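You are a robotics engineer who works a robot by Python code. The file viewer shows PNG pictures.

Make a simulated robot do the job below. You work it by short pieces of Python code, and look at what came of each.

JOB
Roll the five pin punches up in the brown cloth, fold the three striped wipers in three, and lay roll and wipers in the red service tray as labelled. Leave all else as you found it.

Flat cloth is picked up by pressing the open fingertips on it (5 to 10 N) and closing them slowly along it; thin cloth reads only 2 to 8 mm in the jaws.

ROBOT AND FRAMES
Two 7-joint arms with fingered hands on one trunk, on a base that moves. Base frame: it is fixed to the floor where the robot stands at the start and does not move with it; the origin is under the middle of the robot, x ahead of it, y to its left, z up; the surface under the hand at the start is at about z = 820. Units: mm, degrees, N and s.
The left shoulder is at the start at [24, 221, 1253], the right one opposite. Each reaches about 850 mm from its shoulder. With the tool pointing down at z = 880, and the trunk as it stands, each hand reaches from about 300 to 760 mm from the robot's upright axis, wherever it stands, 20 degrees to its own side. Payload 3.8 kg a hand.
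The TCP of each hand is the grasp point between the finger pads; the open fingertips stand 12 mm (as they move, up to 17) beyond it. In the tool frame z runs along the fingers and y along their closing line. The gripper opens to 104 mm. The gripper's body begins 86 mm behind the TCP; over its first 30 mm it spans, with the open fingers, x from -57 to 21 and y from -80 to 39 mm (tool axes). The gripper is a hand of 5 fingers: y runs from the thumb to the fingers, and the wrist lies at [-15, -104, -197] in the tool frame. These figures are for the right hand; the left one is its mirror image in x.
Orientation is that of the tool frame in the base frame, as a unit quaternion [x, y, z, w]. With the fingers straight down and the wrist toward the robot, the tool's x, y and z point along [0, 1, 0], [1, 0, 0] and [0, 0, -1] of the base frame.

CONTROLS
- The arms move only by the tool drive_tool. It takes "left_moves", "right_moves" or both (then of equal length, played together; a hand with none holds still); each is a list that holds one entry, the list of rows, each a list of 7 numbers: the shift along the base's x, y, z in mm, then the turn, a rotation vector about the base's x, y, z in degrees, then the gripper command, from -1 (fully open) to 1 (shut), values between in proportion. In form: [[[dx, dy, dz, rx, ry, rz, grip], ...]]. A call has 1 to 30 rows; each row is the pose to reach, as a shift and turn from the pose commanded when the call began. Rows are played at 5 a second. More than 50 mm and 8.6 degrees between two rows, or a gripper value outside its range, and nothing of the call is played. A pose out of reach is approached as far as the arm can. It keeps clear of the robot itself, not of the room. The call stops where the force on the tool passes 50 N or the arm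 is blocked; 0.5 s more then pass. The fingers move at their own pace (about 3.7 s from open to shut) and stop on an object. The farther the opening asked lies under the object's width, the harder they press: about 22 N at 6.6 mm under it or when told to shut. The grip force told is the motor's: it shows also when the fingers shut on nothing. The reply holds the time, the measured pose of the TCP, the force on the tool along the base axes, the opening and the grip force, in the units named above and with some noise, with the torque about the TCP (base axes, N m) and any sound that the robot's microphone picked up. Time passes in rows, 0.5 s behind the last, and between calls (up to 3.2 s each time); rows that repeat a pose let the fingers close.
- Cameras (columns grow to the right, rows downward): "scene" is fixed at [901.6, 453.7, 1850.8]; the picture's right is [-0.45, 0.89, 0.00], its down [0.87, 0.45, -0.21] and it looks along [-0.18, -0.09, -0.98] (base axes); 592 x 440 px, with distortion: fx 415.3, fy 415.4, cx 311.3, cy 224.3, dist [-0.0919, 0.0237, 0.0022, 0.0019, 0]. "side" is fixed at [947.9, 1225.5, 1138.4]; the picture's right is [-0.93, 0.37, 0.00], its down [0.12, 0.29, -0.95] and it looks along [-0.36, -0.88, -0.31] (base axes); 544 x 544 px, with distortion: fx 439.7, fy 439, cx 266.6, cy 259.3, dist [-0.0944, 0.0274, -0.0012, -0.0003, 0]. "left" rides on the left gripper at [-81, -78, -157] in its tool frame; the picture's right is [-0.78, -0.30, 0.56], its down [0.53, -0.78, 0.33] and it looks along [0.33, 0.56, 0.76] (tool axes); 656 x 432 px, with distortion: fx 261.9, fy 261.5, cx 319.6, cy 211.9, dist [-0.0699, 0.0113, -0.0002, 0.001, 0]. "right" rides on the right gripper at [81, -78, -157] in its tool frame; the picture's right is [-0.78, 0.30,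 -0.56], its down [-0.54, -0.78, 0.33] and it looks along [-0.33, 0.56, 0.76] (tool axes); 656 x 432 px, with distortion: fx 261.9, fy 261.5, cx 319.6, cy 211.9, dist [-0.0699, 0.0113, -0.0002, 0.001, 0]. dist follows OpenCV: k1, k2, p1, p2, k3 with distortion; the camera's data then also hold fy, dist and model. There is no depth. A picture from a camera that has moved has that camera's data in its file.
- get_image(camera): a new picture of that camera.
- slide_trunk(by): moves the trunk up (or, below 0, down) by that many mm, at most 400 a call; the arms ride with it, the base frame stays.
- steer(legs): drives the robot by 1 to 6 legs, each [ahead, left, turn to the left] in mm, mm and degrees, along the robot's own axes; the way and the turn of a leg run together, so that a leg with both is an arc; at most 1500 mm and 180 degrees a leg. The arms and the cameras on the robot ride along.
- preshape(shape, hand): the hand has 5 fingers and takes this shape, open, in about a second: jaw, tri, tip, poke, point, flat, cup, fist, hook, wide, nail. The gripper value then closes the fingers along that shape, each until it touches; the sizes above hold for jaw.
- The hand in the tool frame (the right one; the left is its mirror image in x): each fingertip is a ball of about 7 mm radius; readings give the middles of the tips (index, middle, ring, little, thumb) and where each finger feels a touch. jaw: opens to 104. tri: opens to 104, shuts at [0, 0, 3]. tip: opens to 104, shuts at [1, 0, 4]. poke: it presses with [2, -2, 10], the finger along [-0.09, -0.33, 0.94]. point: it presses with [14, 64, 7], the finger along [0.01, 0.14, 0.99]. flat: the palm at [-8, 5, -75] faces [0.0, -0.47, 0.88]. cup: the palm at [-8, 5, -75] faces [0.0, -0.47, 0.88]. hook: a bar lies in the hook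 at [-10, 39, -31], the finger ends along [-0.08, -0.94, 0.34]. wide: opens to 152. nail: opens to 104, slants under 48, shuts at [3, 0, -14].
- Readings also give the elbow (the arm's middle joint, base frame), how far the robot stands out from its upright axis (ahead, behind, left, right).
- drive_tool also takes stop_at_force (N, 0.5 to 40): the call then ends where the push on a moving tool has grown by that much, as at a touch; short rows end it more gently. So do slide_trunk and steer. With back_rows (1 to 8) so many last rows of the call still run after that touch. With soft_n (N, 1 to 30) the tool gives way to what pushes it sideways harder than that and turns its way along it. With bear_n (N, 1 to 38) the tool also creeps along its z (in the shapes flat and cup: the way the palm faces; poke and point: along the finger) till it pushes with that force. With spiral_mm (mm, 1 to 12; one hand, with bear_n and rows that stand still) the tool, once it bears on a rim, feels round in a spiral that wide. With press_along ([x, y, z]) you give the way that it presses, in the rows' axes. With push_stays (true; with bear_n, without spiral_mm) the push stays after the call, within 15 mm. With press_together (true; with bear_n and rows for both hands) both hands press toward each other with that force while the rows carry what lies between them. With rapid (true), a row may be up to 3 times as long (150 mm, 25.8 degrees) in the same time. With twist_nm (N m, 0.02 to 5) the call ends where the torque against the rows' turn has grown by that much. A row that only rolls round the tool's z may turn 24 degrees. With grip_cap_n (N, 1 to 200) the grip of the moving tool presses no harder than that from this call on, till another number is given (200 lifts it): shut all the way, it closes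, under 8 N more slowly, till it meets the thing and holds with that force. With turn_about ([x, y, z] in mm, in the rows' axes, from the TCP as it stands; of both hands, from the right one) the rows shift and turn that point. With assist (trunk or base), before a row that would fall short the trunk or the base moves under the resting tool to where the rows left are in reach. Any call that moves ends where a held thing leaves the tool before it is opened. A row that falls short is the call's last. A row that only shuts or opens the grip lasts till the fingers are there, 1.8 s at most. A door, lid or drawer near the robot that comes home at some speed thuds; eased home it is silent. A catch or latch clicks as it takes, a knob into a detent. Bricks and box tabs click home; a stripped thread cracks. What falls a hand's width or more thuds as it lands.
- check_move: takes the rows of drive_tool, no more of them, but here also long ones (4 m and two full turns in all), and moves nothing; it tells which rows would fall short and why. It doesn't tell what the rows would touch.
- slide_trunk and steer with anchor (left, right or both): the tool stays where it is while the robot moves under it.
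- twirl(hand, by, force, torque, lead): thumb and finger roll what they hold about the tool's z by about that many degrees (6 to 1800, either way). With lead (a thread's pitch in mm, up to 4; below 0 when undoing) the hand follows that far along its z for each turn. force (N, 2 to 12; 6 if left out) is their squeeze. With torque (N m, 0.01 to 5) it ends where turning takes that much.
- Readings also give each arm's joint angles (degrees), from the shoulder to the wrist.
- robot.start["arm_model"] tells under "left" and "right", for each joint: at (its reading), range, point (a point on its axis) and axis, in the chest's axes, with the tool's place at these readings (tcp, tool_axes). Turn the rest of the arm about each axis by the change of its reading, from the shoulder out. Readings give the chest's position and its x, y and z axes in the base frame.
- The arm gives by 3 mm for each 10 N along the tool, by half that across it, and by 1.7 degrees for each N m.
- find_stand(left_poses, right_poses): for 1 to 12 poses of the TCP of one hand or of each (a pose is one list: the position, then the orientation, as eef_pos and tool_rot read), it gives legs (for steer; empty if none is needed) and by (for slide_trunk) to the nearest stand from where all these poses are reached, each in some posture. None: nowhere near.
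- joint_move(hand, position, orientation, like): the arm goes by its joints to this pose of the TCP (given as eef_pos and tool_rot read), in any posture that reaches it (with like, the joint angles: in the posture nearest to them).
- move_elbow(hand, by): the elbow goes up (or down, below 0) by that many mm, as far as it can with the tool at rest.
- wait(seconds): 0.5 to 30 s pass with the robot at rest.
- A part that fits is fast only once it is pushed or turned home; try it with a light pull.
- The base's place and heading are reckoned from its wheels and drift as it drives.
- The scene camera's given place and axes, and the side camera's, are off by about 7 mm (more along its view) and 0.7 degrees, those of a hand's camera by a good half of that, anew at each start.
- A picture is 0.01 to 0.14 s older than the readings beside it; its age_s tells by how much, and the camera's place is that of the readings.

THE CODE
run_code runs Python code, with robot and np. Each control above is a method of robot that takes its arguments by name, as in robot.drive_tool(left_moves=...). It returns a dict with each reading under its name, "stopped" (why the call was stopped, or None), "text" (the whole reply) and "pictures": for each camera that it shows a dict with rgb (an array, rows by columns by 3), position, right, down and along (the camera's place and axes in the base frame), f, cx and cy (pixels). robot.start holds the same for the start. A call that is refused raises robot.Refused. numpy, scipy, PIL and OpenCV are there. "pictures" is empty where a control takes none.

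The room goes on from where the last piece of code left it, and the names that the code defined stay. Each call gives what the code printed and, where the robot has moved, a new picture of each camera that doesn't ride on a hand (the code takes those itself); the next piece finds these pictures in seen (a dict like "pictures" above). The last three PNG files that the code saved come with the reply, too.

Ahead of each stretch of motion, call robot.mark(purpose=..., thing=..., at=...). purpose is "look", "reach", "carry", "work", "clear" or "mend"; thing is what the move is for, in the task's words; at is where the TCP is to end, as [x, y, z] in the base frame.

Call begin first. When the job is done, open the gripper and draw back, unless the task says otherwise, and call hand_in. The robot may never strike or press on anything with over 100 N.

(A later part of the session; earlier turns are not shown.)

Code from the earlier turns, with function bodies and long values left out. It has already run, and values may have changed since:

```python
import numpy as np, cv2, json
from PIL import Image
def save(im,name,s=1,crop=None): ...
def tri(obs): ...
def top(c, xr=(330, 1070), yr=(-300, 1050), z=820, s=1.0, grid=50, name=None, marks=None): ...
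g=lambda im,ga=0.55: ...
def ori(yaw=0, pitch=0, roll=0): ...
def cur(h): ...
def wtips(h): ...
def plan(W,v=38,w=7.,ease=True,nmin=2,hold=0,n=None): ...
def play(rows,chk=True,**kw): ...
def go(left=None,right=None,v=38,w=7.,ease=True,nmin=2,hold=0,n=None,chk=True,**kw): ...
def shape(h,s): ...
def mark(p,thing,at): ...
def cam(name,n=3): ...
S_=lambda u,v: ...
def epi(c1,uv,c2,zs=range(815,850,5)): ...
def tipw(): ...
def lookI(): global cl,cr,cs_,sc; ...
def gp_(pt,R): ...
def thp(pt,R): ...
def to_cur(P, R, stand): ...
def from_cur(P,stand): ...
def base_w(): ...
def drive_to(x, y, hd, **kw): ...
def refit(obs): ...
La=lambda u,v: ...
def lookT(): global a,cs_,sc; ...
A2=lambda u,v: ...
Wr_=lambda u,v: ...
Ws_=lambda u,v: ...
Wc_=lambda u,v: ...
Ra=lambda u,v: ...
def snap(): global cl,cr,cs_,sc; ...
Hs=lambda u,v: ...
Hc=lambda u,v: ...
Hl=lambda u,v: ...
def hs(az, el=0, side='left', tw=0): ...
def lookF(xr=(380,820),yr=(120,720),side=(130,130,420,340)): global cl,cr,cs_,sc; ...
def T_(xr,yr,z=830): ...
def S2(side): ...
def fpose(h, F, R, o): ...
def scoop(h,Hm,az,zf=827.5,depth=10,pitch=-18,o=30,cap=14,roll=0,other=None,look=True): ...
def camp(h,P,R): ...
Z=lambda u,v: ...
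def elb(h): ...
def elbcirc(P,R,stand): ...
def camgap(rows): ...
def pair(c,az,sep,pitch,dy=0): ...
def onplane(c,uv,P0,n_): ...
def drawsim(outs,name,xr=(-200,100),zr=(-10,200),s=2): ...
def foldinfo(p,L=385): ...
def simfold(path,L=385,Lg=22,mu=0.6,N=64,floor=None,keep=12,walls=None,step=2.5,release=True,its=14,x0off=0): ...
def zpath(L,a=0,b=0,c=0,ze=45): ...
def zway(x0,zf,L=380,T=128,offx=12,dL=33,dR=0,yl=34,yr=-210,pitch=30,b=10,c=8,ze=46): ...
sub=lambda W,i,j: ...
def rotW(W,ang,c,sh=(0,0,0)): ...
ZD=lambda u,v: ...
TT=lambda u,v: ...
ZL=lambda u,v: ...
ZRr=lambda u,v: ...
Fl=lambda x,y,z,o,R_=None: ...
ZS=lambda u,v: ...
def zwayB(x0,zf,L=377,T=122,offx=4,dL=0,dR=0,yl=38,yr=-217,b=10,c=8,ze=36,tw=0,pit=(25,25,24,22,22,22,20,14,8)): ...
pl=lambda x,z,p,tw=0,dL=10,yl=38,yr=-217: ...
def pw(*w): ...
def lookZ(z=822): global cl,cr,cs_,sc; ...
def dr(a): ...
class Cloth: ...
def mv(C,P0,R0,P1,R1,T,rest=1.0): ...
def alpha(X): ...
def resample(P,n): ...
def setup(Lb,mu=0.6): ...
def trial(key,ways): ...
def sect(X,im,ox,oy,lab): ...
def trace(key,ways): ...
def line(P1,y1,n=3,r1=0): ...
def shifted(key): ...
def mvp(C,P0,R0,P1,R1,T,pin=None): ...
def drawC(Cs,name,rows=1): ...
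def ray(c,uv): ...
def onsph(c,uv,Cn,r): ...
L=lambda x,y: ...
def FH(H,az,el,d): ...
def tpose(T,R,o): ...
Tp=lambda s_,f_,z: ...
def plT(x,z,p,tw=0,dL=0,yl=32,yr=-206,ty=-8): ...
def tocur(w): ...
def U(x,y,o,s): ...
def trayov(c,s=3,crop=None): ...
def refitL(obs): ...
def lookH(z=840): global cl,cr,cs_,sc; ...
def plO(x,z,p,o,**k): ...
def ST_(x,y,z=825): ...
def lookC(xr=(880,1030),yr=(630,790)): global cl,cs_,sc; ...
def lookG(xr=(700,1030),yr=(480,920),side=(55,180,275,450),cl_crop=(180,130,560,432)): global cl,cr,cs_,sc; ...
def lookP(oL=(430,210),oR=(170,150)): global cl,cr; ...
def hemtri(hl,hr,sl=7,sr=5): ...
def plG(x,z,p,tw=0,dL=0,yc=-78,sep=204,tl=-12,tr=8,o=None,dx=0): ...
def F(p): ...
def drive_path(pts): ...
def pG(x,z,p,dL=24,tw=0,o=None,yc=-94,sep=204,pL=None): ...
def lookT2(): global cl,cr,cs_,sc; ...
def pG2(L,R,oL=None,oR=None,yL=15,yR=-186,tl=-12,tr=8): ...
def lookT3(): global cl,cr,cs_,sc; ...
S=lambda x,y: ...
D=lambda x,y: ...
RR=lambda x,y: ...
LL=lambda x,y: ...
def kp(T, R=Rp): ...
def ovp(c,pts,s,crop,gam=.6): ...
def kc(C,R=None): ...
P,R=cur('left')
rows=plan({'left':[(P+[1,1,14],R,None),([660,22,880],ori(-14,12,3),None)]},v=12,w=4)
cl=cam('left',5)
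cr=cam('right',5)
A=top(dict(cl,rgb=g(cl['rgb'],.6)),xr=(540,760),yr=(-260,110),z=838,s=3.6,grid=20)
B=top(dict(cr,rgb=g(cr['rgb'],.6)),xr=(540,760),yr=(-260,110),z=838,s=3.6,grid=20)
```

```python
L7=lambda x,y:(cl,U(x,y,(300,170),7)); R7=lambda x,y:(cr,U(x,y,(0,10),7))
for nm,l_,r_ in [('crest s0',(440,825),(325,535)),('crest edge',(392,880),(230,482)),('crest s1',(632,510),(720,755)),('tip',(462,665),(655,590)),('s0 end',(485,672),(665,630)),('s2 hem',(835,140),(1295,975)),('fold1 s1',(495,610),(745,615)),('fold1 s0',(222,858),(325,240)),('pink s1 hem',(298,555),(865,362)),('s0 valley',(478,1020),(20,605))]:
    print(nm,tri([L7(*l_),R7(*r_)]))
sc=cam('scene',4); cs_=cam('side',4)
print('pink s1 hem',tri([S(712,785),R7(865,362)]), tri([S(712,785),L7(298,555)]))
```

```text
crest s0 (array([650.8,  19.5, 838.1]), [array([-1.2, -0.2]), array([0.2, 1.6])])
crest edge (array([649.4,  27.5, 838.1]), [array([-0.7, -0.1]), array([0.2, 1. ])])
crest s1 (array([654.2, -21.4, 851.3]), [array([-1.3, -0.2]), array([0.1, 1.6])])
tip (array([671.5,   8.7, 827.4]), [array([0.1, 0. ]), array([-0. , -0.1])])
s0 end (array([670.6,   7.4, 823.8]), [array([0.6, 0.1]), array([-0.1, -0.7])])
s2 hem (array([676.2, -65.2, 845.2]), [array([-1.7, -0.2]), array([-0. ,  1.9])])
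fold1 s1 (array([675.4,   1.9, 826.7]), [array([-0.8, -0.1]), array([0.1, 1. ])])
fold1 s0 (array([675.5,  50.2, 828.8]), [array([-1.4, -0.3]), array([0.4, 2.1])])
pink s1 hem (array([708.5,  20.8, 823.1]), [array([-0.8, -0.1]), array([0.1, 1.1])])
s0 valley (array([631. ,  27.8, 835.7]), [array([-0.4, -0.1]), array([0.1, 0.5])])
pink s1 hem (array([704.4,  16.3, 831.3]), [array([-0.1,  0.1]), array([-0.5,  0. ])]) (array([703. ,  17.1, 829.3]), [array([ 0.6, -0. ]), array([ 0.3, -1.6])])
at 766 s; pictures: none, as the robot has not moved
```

```python
mark('reach','grey wiper',[651,10,843])
shape('left','jaw')
Rq=ori(-12,2,0)
rows=plan({'left':[([656,14,880],ori(-13,6,1),50),([654,10,868],Rq,30),([654,10,852],Rq,28)]},n=14); print(camgap(rows))
play(rows)
cl=cam('left',3); cr=cam('right',3)
T=wtips('left'); print(T)
pts=[T[0],T[1],T[4]]+[t-[0,0,9] for t in (T[0],T[1],T[4])]
Image.fromarray(np.hstack([ovp(cl,pts,5,(270,190,470,390)),ovp(cr,pts,5,(0,0,180,200))])).save('a.png')
```

```text
left jaw [[-4.8, 54.0, 3.7], [11.0, 52.1, 3.8], [26.8, 50.2, 2.0], [42.4, 49.5, -14.7], [0.2, -56.9, 1.6]]
(array([101.,  99.,  96.,  93.,  90.,  88.,  85.,  82.,  80.,  77.,  77.,  77.,  79.,  80.]), array([209., 208., 207., 205., 204., 203., 202., 200., 199., 198., 198., 198., 198., 198.]))
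  > left joints allow a turn about the tool's z of: [60.0, -110.0]
left W [654.    9.6 852.2] ypr [-12.    2.1  -0.4] F [0.0, -0.3, 0.0] open 27.0 gf 0.1 q [83, 33, -112, 96, 36, -70, 108] elb [ 580.  352. 1195.]
[[673.4  -1.2 847.5]
 [676.2  16.3 848.8]
 [681.7  32.6 851.9]
 [685.5  46.  865.1]
 [632.2  13.9 848.4]]
at 771 s; pictures: scene, side, a.png
```

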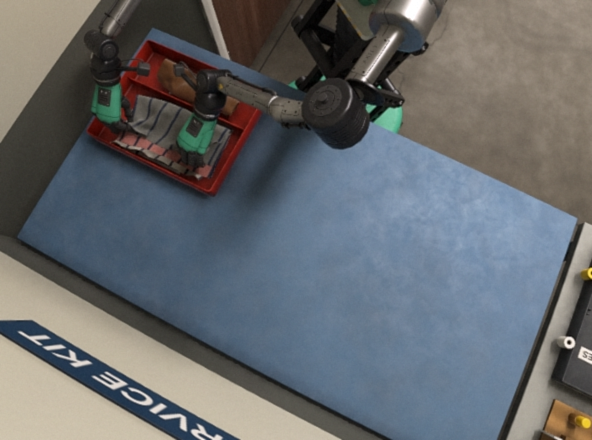

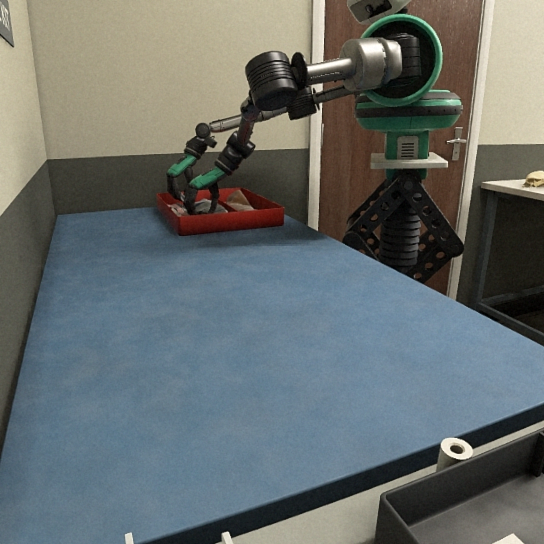

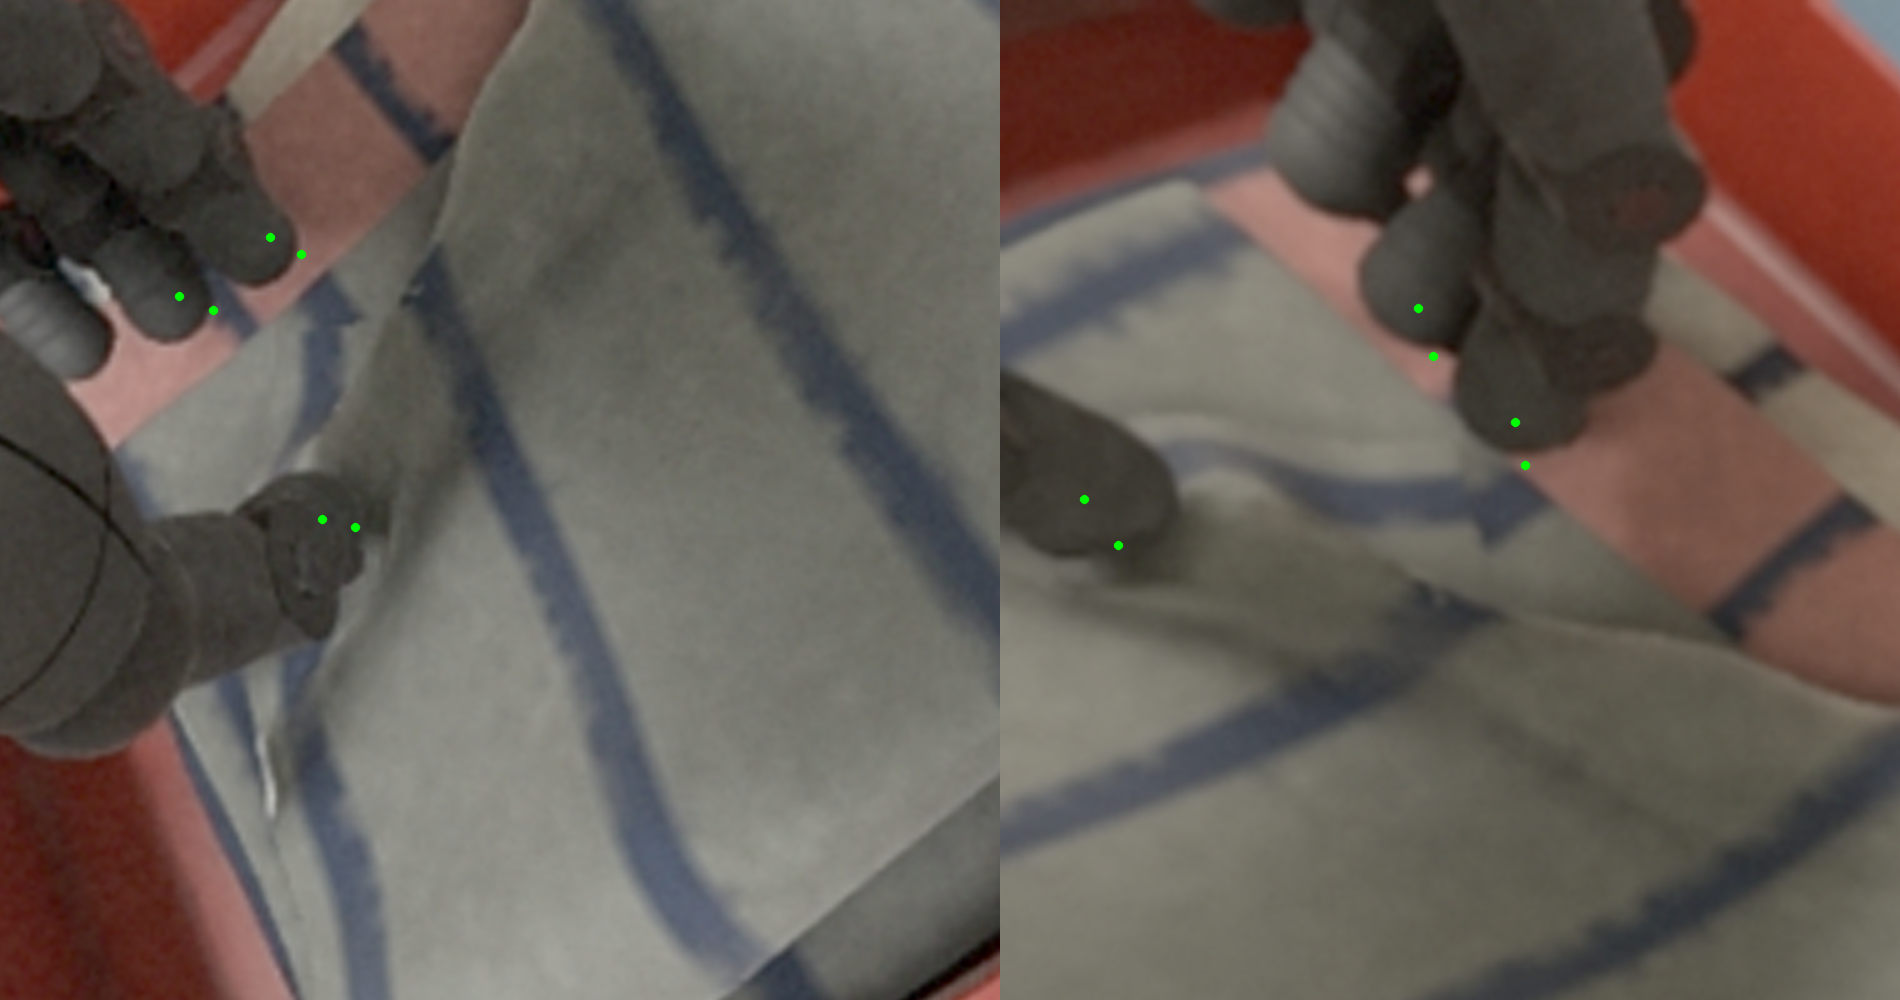

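```python
go(left=[([650,8,847],Rq,28),([650,8,843],Rq,28)],n=4)
rows=plan({'left':[([650,8,843],Rq,0)]},n=6,hold=3,ease=False); play(rows)
mark('work','grey wiper',[654,16,858])
go(left=[([651,9,850],ori(-12,5),None),([654,15,858],ori(-12,10),None)],v=5,w=3)
cl=cam('left',3); cr=cam('right',3)
Image.fromarray(np.hstack([ovp(cl,[],5,(270,190,470,390)),ovp(cr,[],5,(0,0,180,200))])).save('a.png')
```

```text
> left joints allow a turn about the tool's z of: [60.0, -110.0]
left W [649.4   7.9 843.1] ypr [-12.1   1.6  -0. ] F [-0.1, -0.6, 0.0] open 27.0 gf 0.1 q [83, 32, -114, 95, 36, -70, 109] elb [ 579.  345. 1194.]
  > left joints allow a turn about the tool's z of: [60.0, -110.0]
  > stopped in row 3 (left hand): the held thing left the tool; the commanded pose is now the measured one
STOPPED stopped in row 3 (left hand): the held thing left the tool; the commanded pose is now the measured one
left W [649.7   7.9 842.8] ypr [-12.1   2.    0.3] F [-0.1, -0.3, 0.2] open 17.3 gf 16.7 q [83, 32, -114, 95, 36, -70, 109] elb [ 579.  343. 1193.]
  > left joints allow a turn about the tool's z of: [70.0, -110.0]
left W [653.9  14.7 858.5] ypr [-12.1  10.2   0.2] F [-0.1, -0.7, 0.1] open 0.0 gf 21.6 q [84, 33, -115, 100, 27, -75, 115] elb [ 580.  350. 1195.]
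at 775 s; pictures: scene, side, a.png
```

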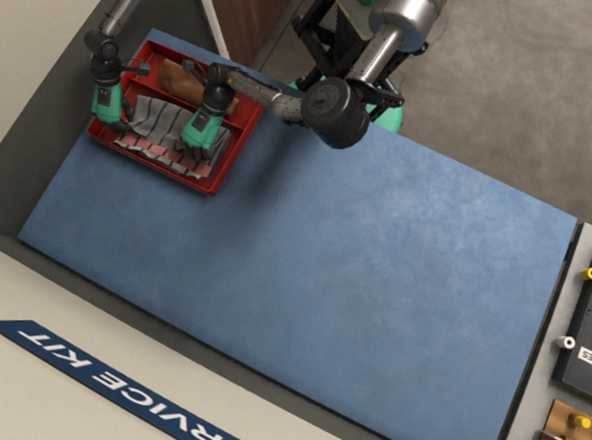

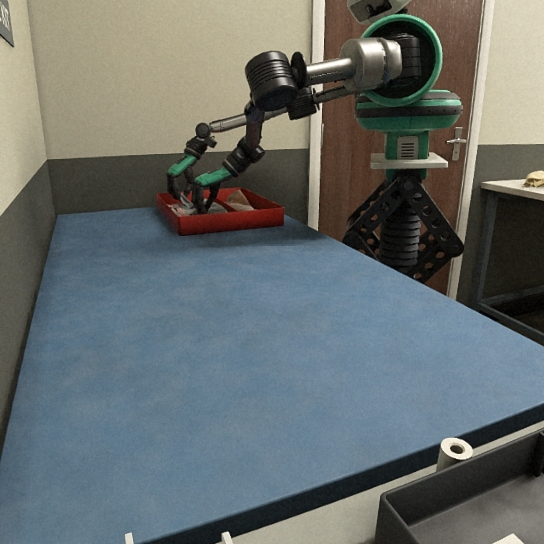

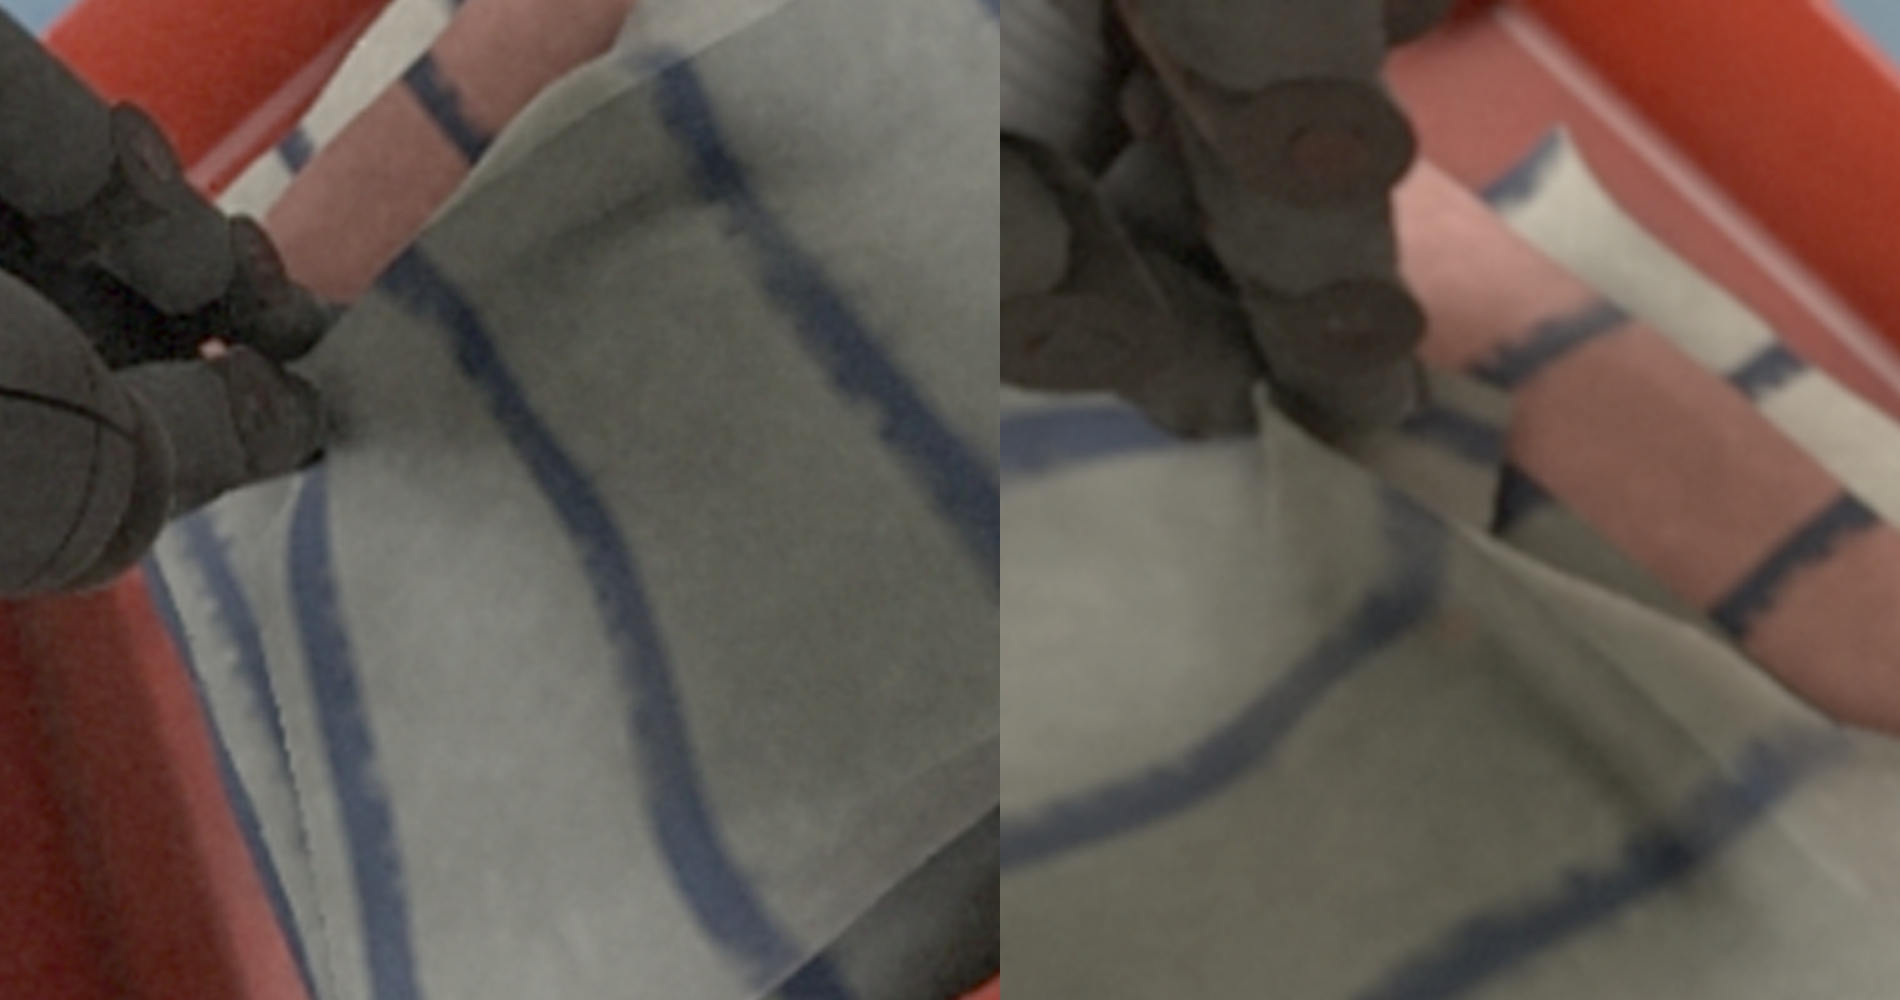

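```python
mark('work','grey wiper',[661,38,855])
go(left=[([658,27,859],ori(-4,16),None),([661,38,856],ori(4,22),None)],v=5,w=3.5)
cl=cam('left',3); cr=cam('right',3)
save(np.hstack([g(cl['rgb'][:,240:],.7),g(cr['rgb'][:,:416],.7)]),'a.png',2.3)
Image.fromarray(np.hstack([ovp(cl,[],5,(270,190,470,390)),ovp(cr,[],5,(0,0,180,200))])).save('b.png')
print(camgap({}))
```

```text
> left joints allow a turn about the tool's z of: [100.0, -70.0]
left W [660.8  37.9 856.1] ypr [ 4.3 22.  -0. ] F [-0.5, -0.7, 0.4] open 0.0 gf 22.3 q [79, 26, -116, 96, 22, -95, 129] elb [ 570.  321. 1171.]
(array([104.]), array([225.]))
at 778 s; pictures: scene, side, a.png, b.png
```

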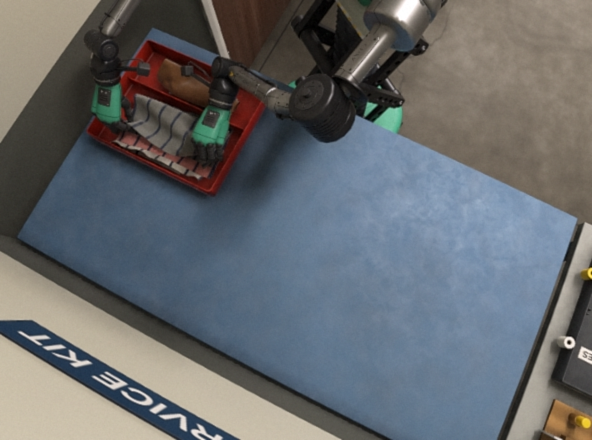

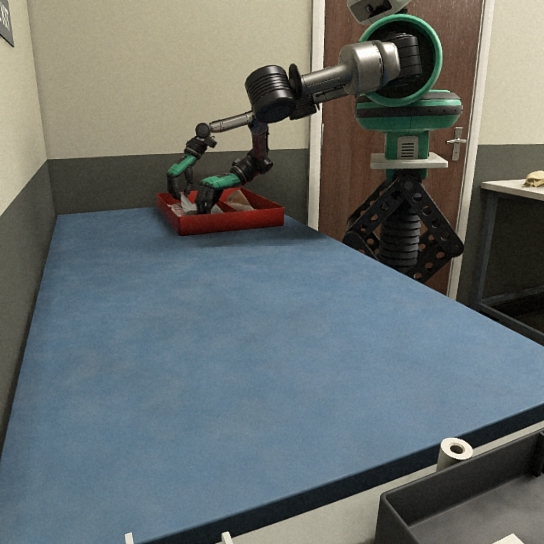

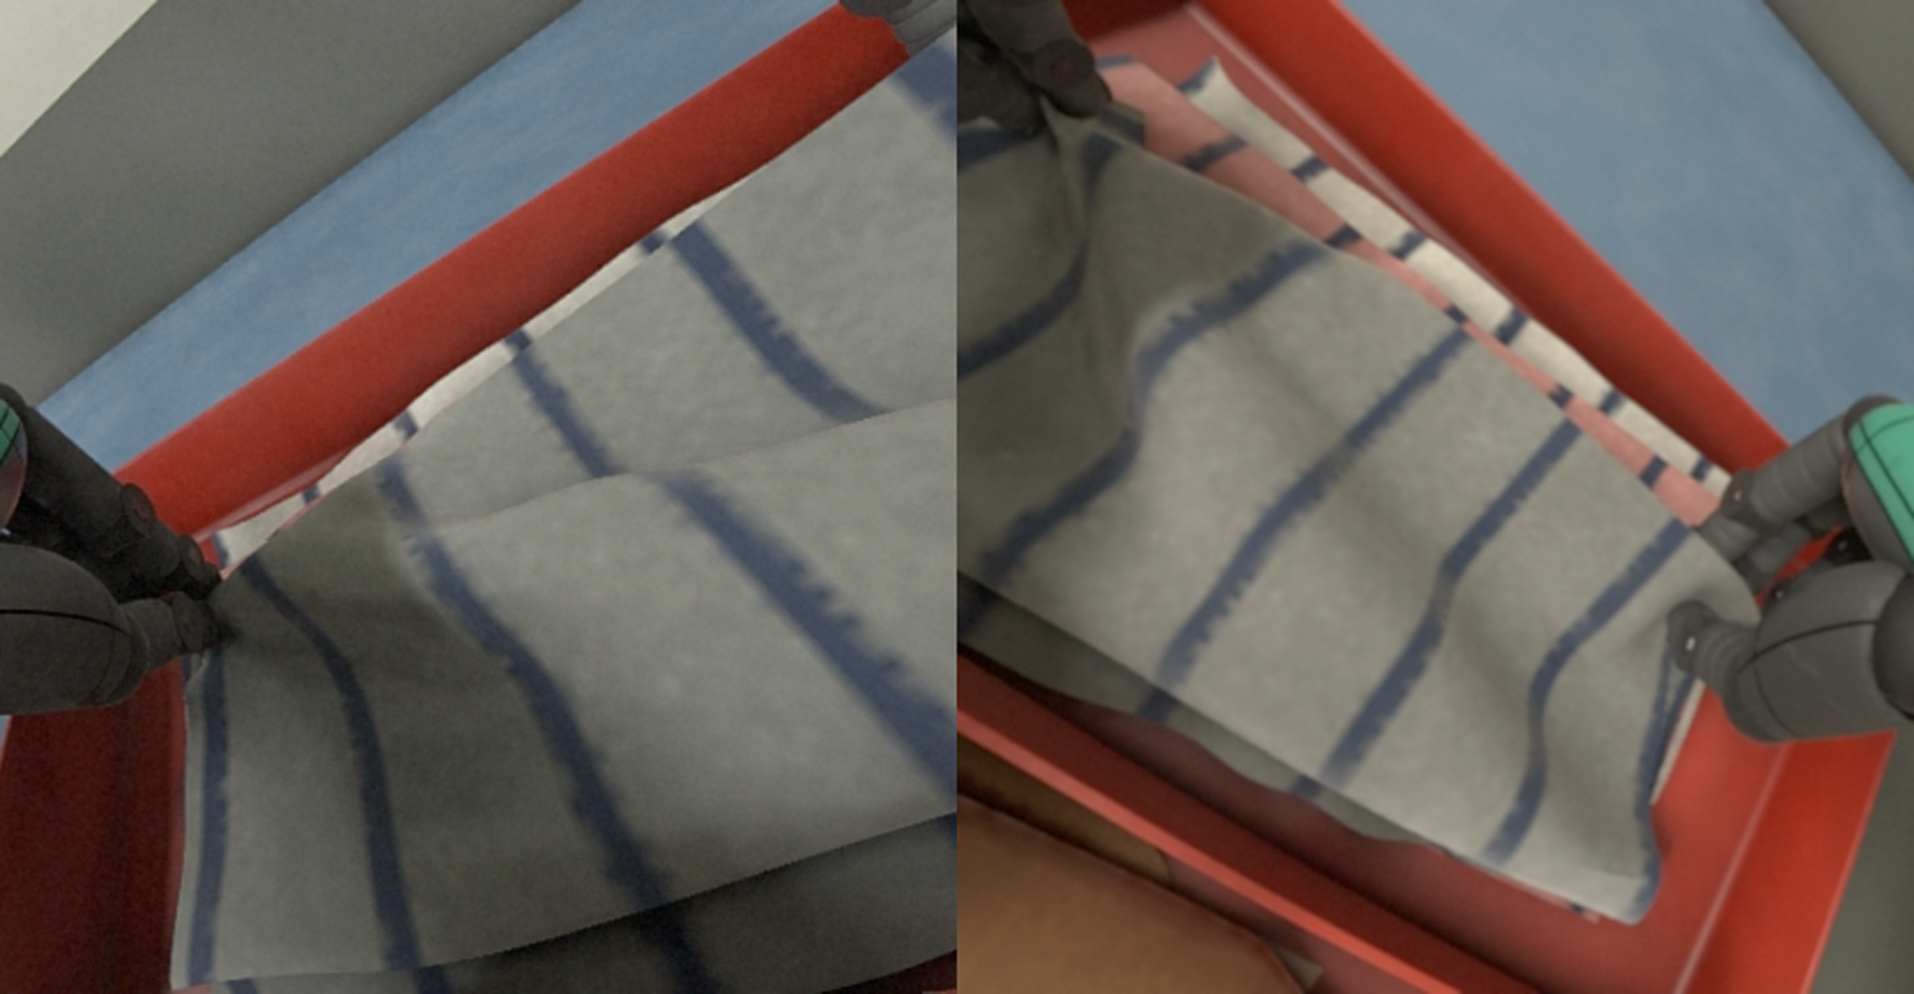

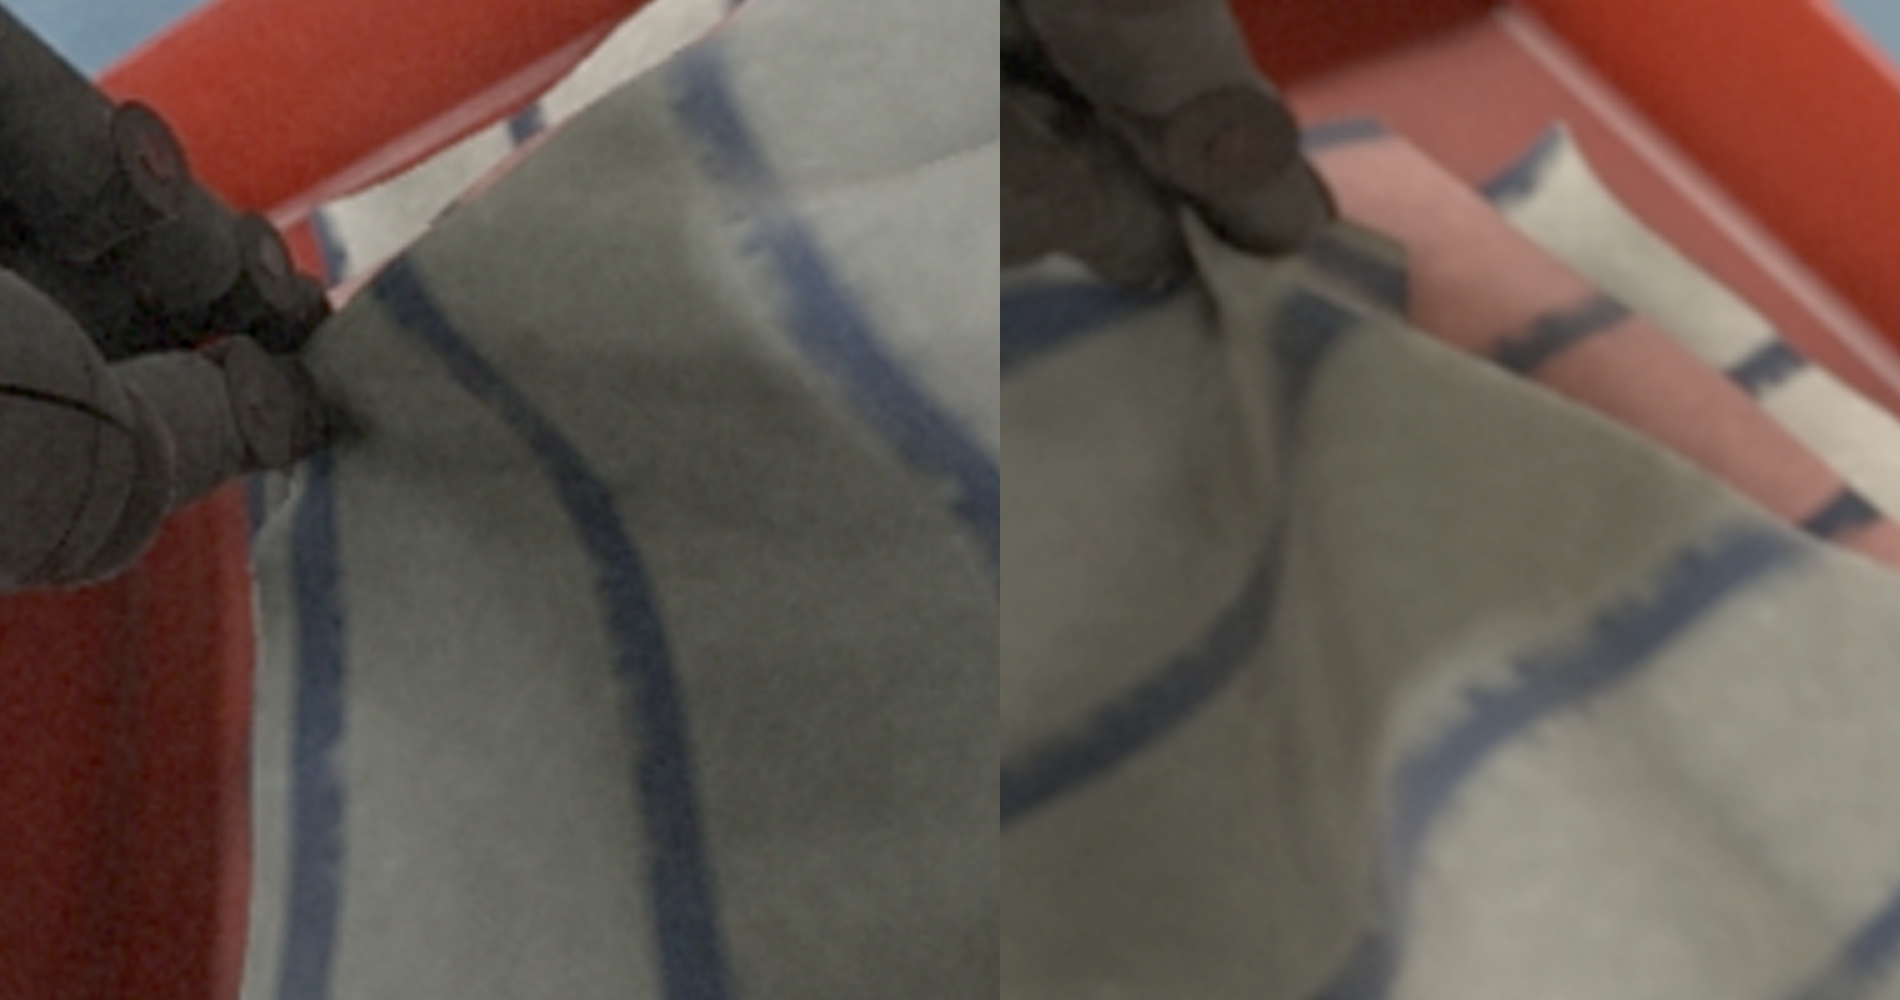

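```python
mark('clear','grey wiper',[680,-190,945])
RL=ori(4,24); RRt=ori(8,-5)
W1={'left':[([662,39,862],RL,0),([669,39,865],RL,18)],'right':[([667,-189,864],RRt,0),([674,-189,863],RRt,16)]}
rows=plan(W1,n=4,hold=1,ease=False); play(rows)
W2={'left':[([670,40,880],RL,20),([668,46,905],ori(0,22),22),([660,56,945],ori(-4,18),24)],
    'right':[([688,-189,864],ori(8,0),17),([698,-190,888],ori(8,6),20),([682,-192,945],ori(8,14),24)]}
rows=plan(W2,v=12,w=4); print(camgap(rows)); play(rows)
lookH(840)
```

```text
> left joints allow a turn about the tool's z of: [100.0, -70.0]
  > right joints allow a turn about the tool's z of: [0.0, 0.0]
left W [669.3  39.5 864.2] ypr [ 4.  23.6 -0.1] F [-0.3, -0.5, 0.2] open 19.4 gf 0.1 q [80, 27, -116, 96, 21, -95, 129] elb [ 572.  324. 1174.]
right W [ 673.7 -189.2  863.2] ypr [ 7.8 -5.2 -0.2] F [0.2, -0.7, 0.6] open 17.3 gf 0.1 q [75, -6, -87, 13, 99, -46, -34] elb [ 309.  -95. 1164.]
(array([100.,  96.,  99., 105., 107., 109., 111., 113., 114., 115.]), array([229., 230., 233., 238., 241., 243., 245., 247., 249., 249.]))
  > left joints allow a turn about the tool's z of: [80.0, -70.0]
  > right joints allow a turn about the tool's z of: [0.0, 0.0]
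left W [660.3  55.8 945.2] ypr [-4.2 18.3  0.1] F [-0.2, -0.7, 0.0] open 24.1 gf 0.0 q [92, 40, -114, 114, 27, -91, 119] elb [ 586.  383. 1231.]
right W [ 682.3 -192.   945.2] ypr [ 8.  14.3  0.3] F [0.3, -0.7, 0.5] open 23.8 gf 0.1 q [78, 22, -89, 59, 91, -28, -13] elb [ 229. -210. 1177.]
at 782 s; pictures: scene, side, b.png, c.png, a.png
```

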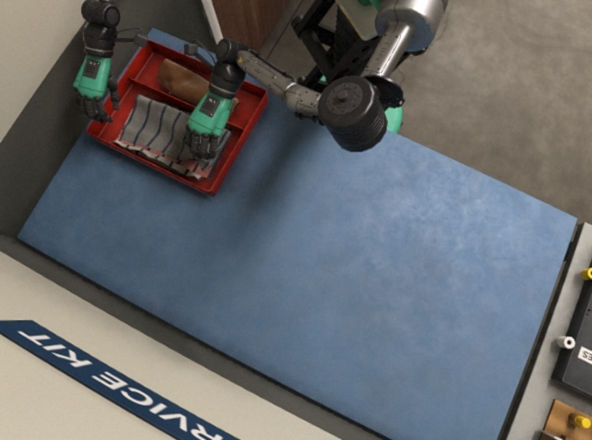

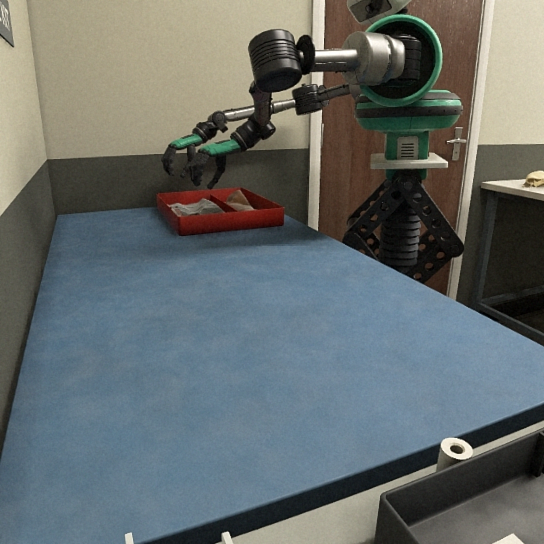

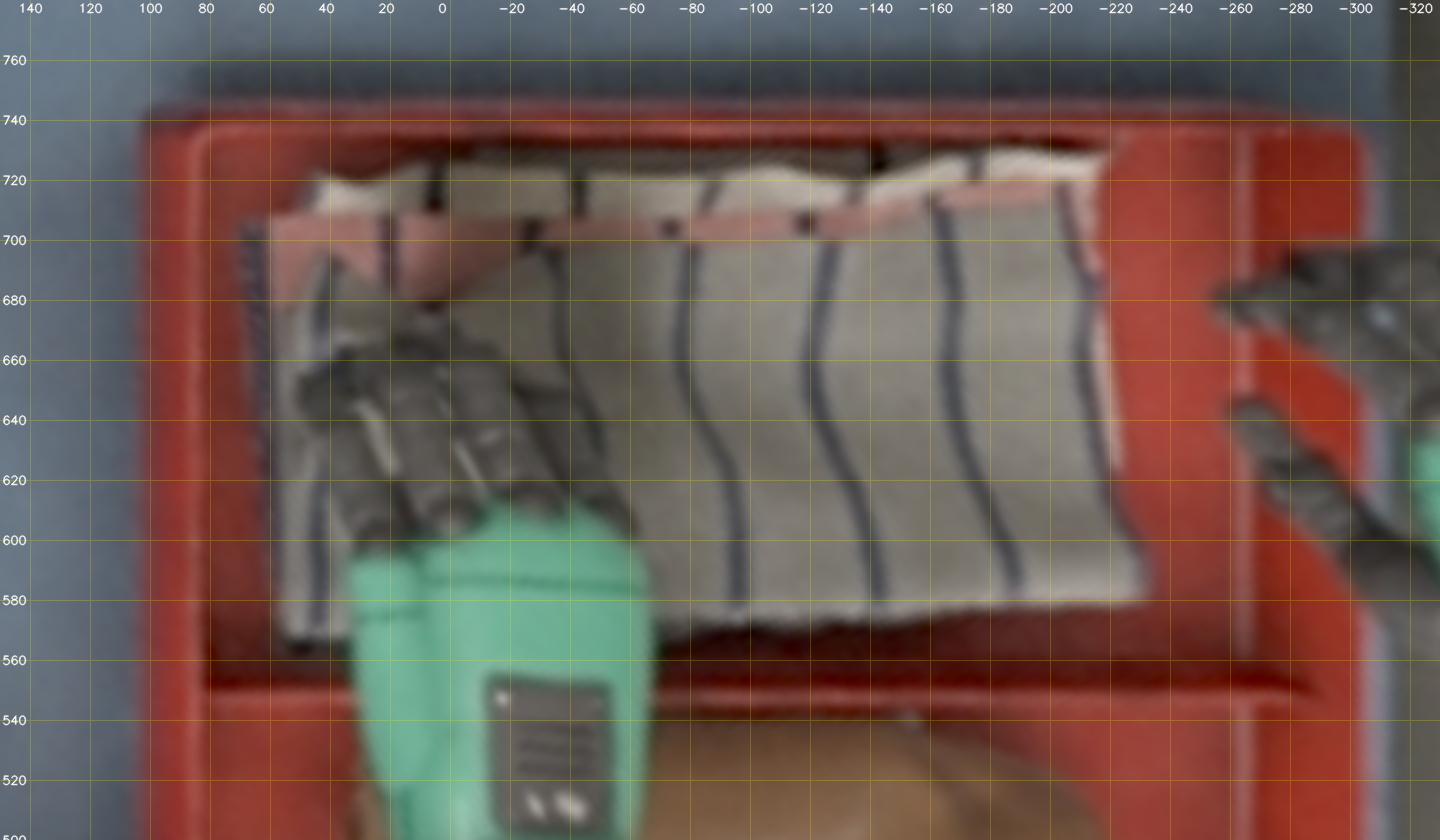

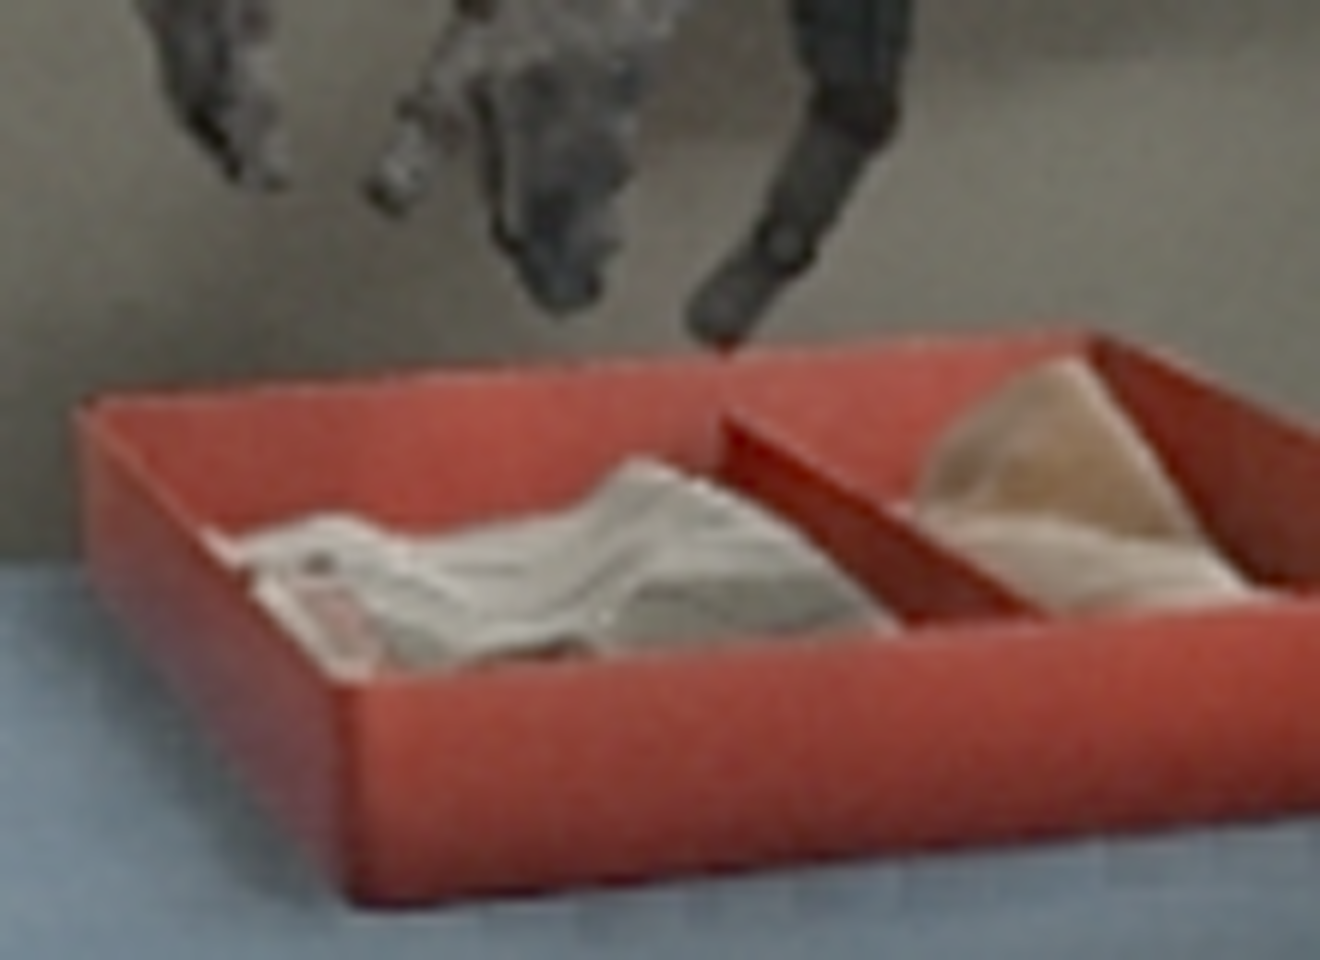

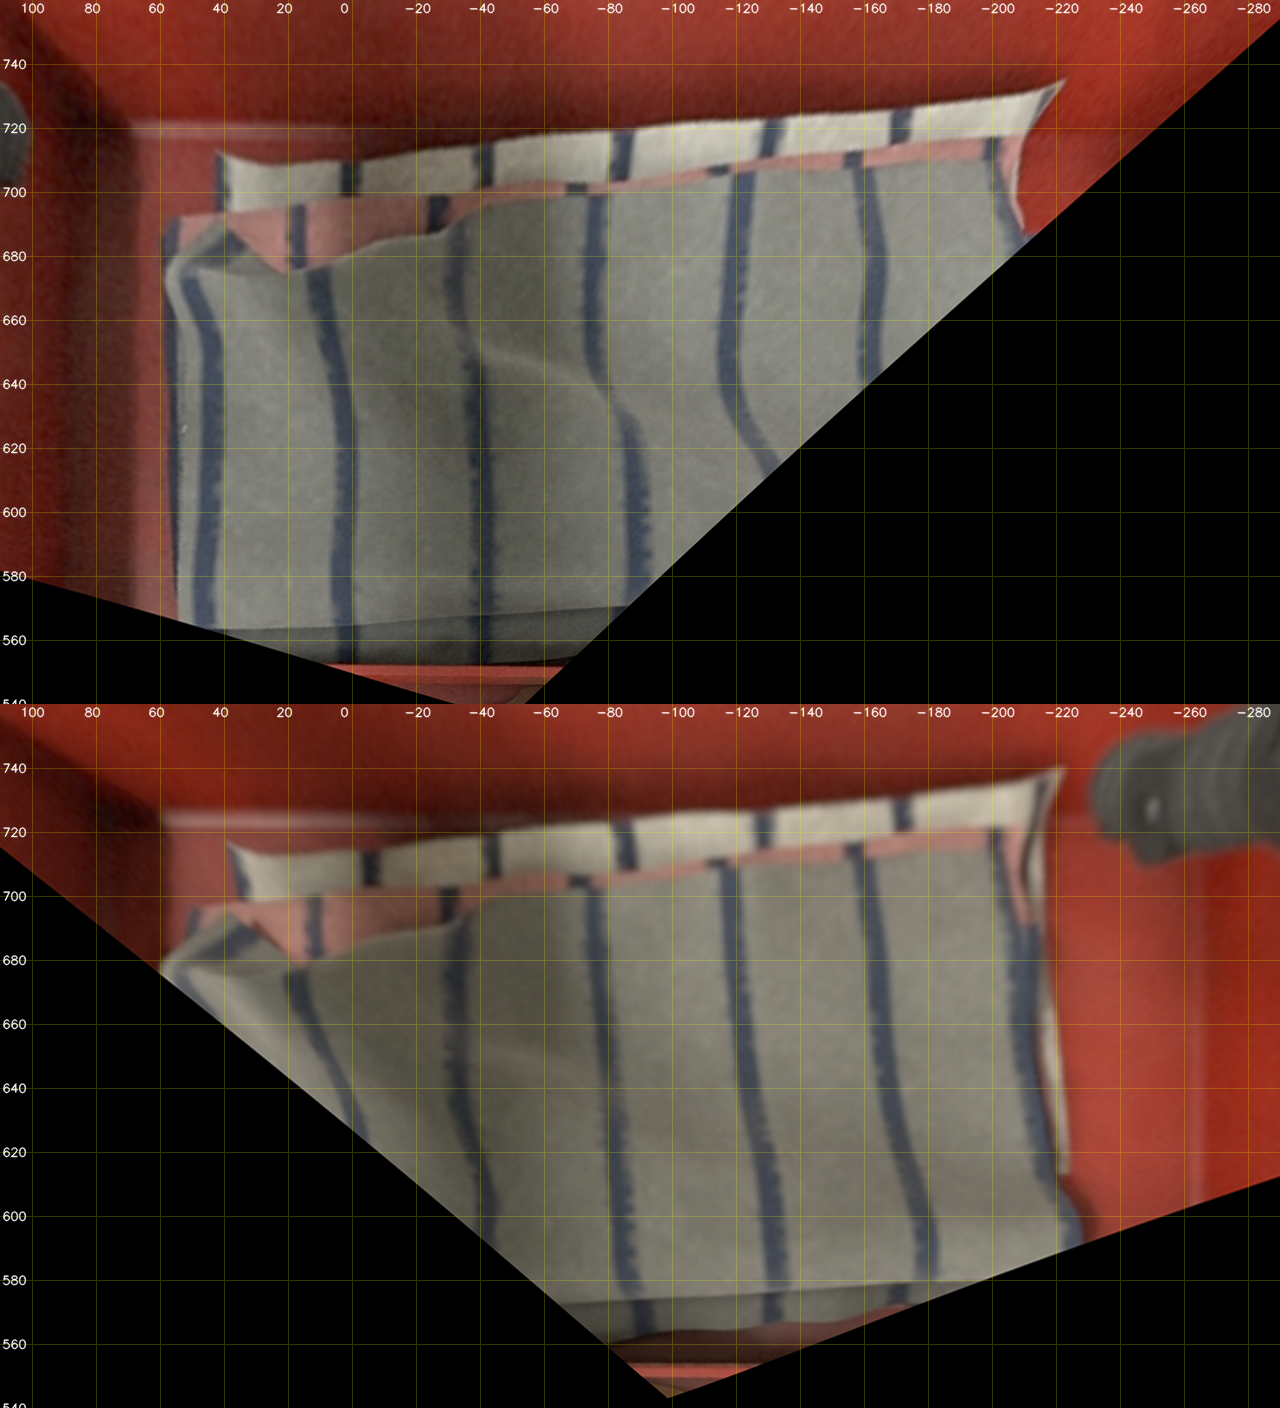

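```python
cl=cam('left',5); cr=cam('right',5)
save(np.hstack([g(cl['rgb'][:,240:],.65),g(cr['rgb'][:,:416],.65)]),'a.png',2.3)
save(g(cl['rgb'],.55),'b.png',9,crop=(340,230,480,350))
cs_=cam('side',8); save(g(cs_['rgb'],.55),'c.png',11,crop=(150,170,290,245))
```

```text
at 782 s; pictures: a.png, b.png, c.png
```

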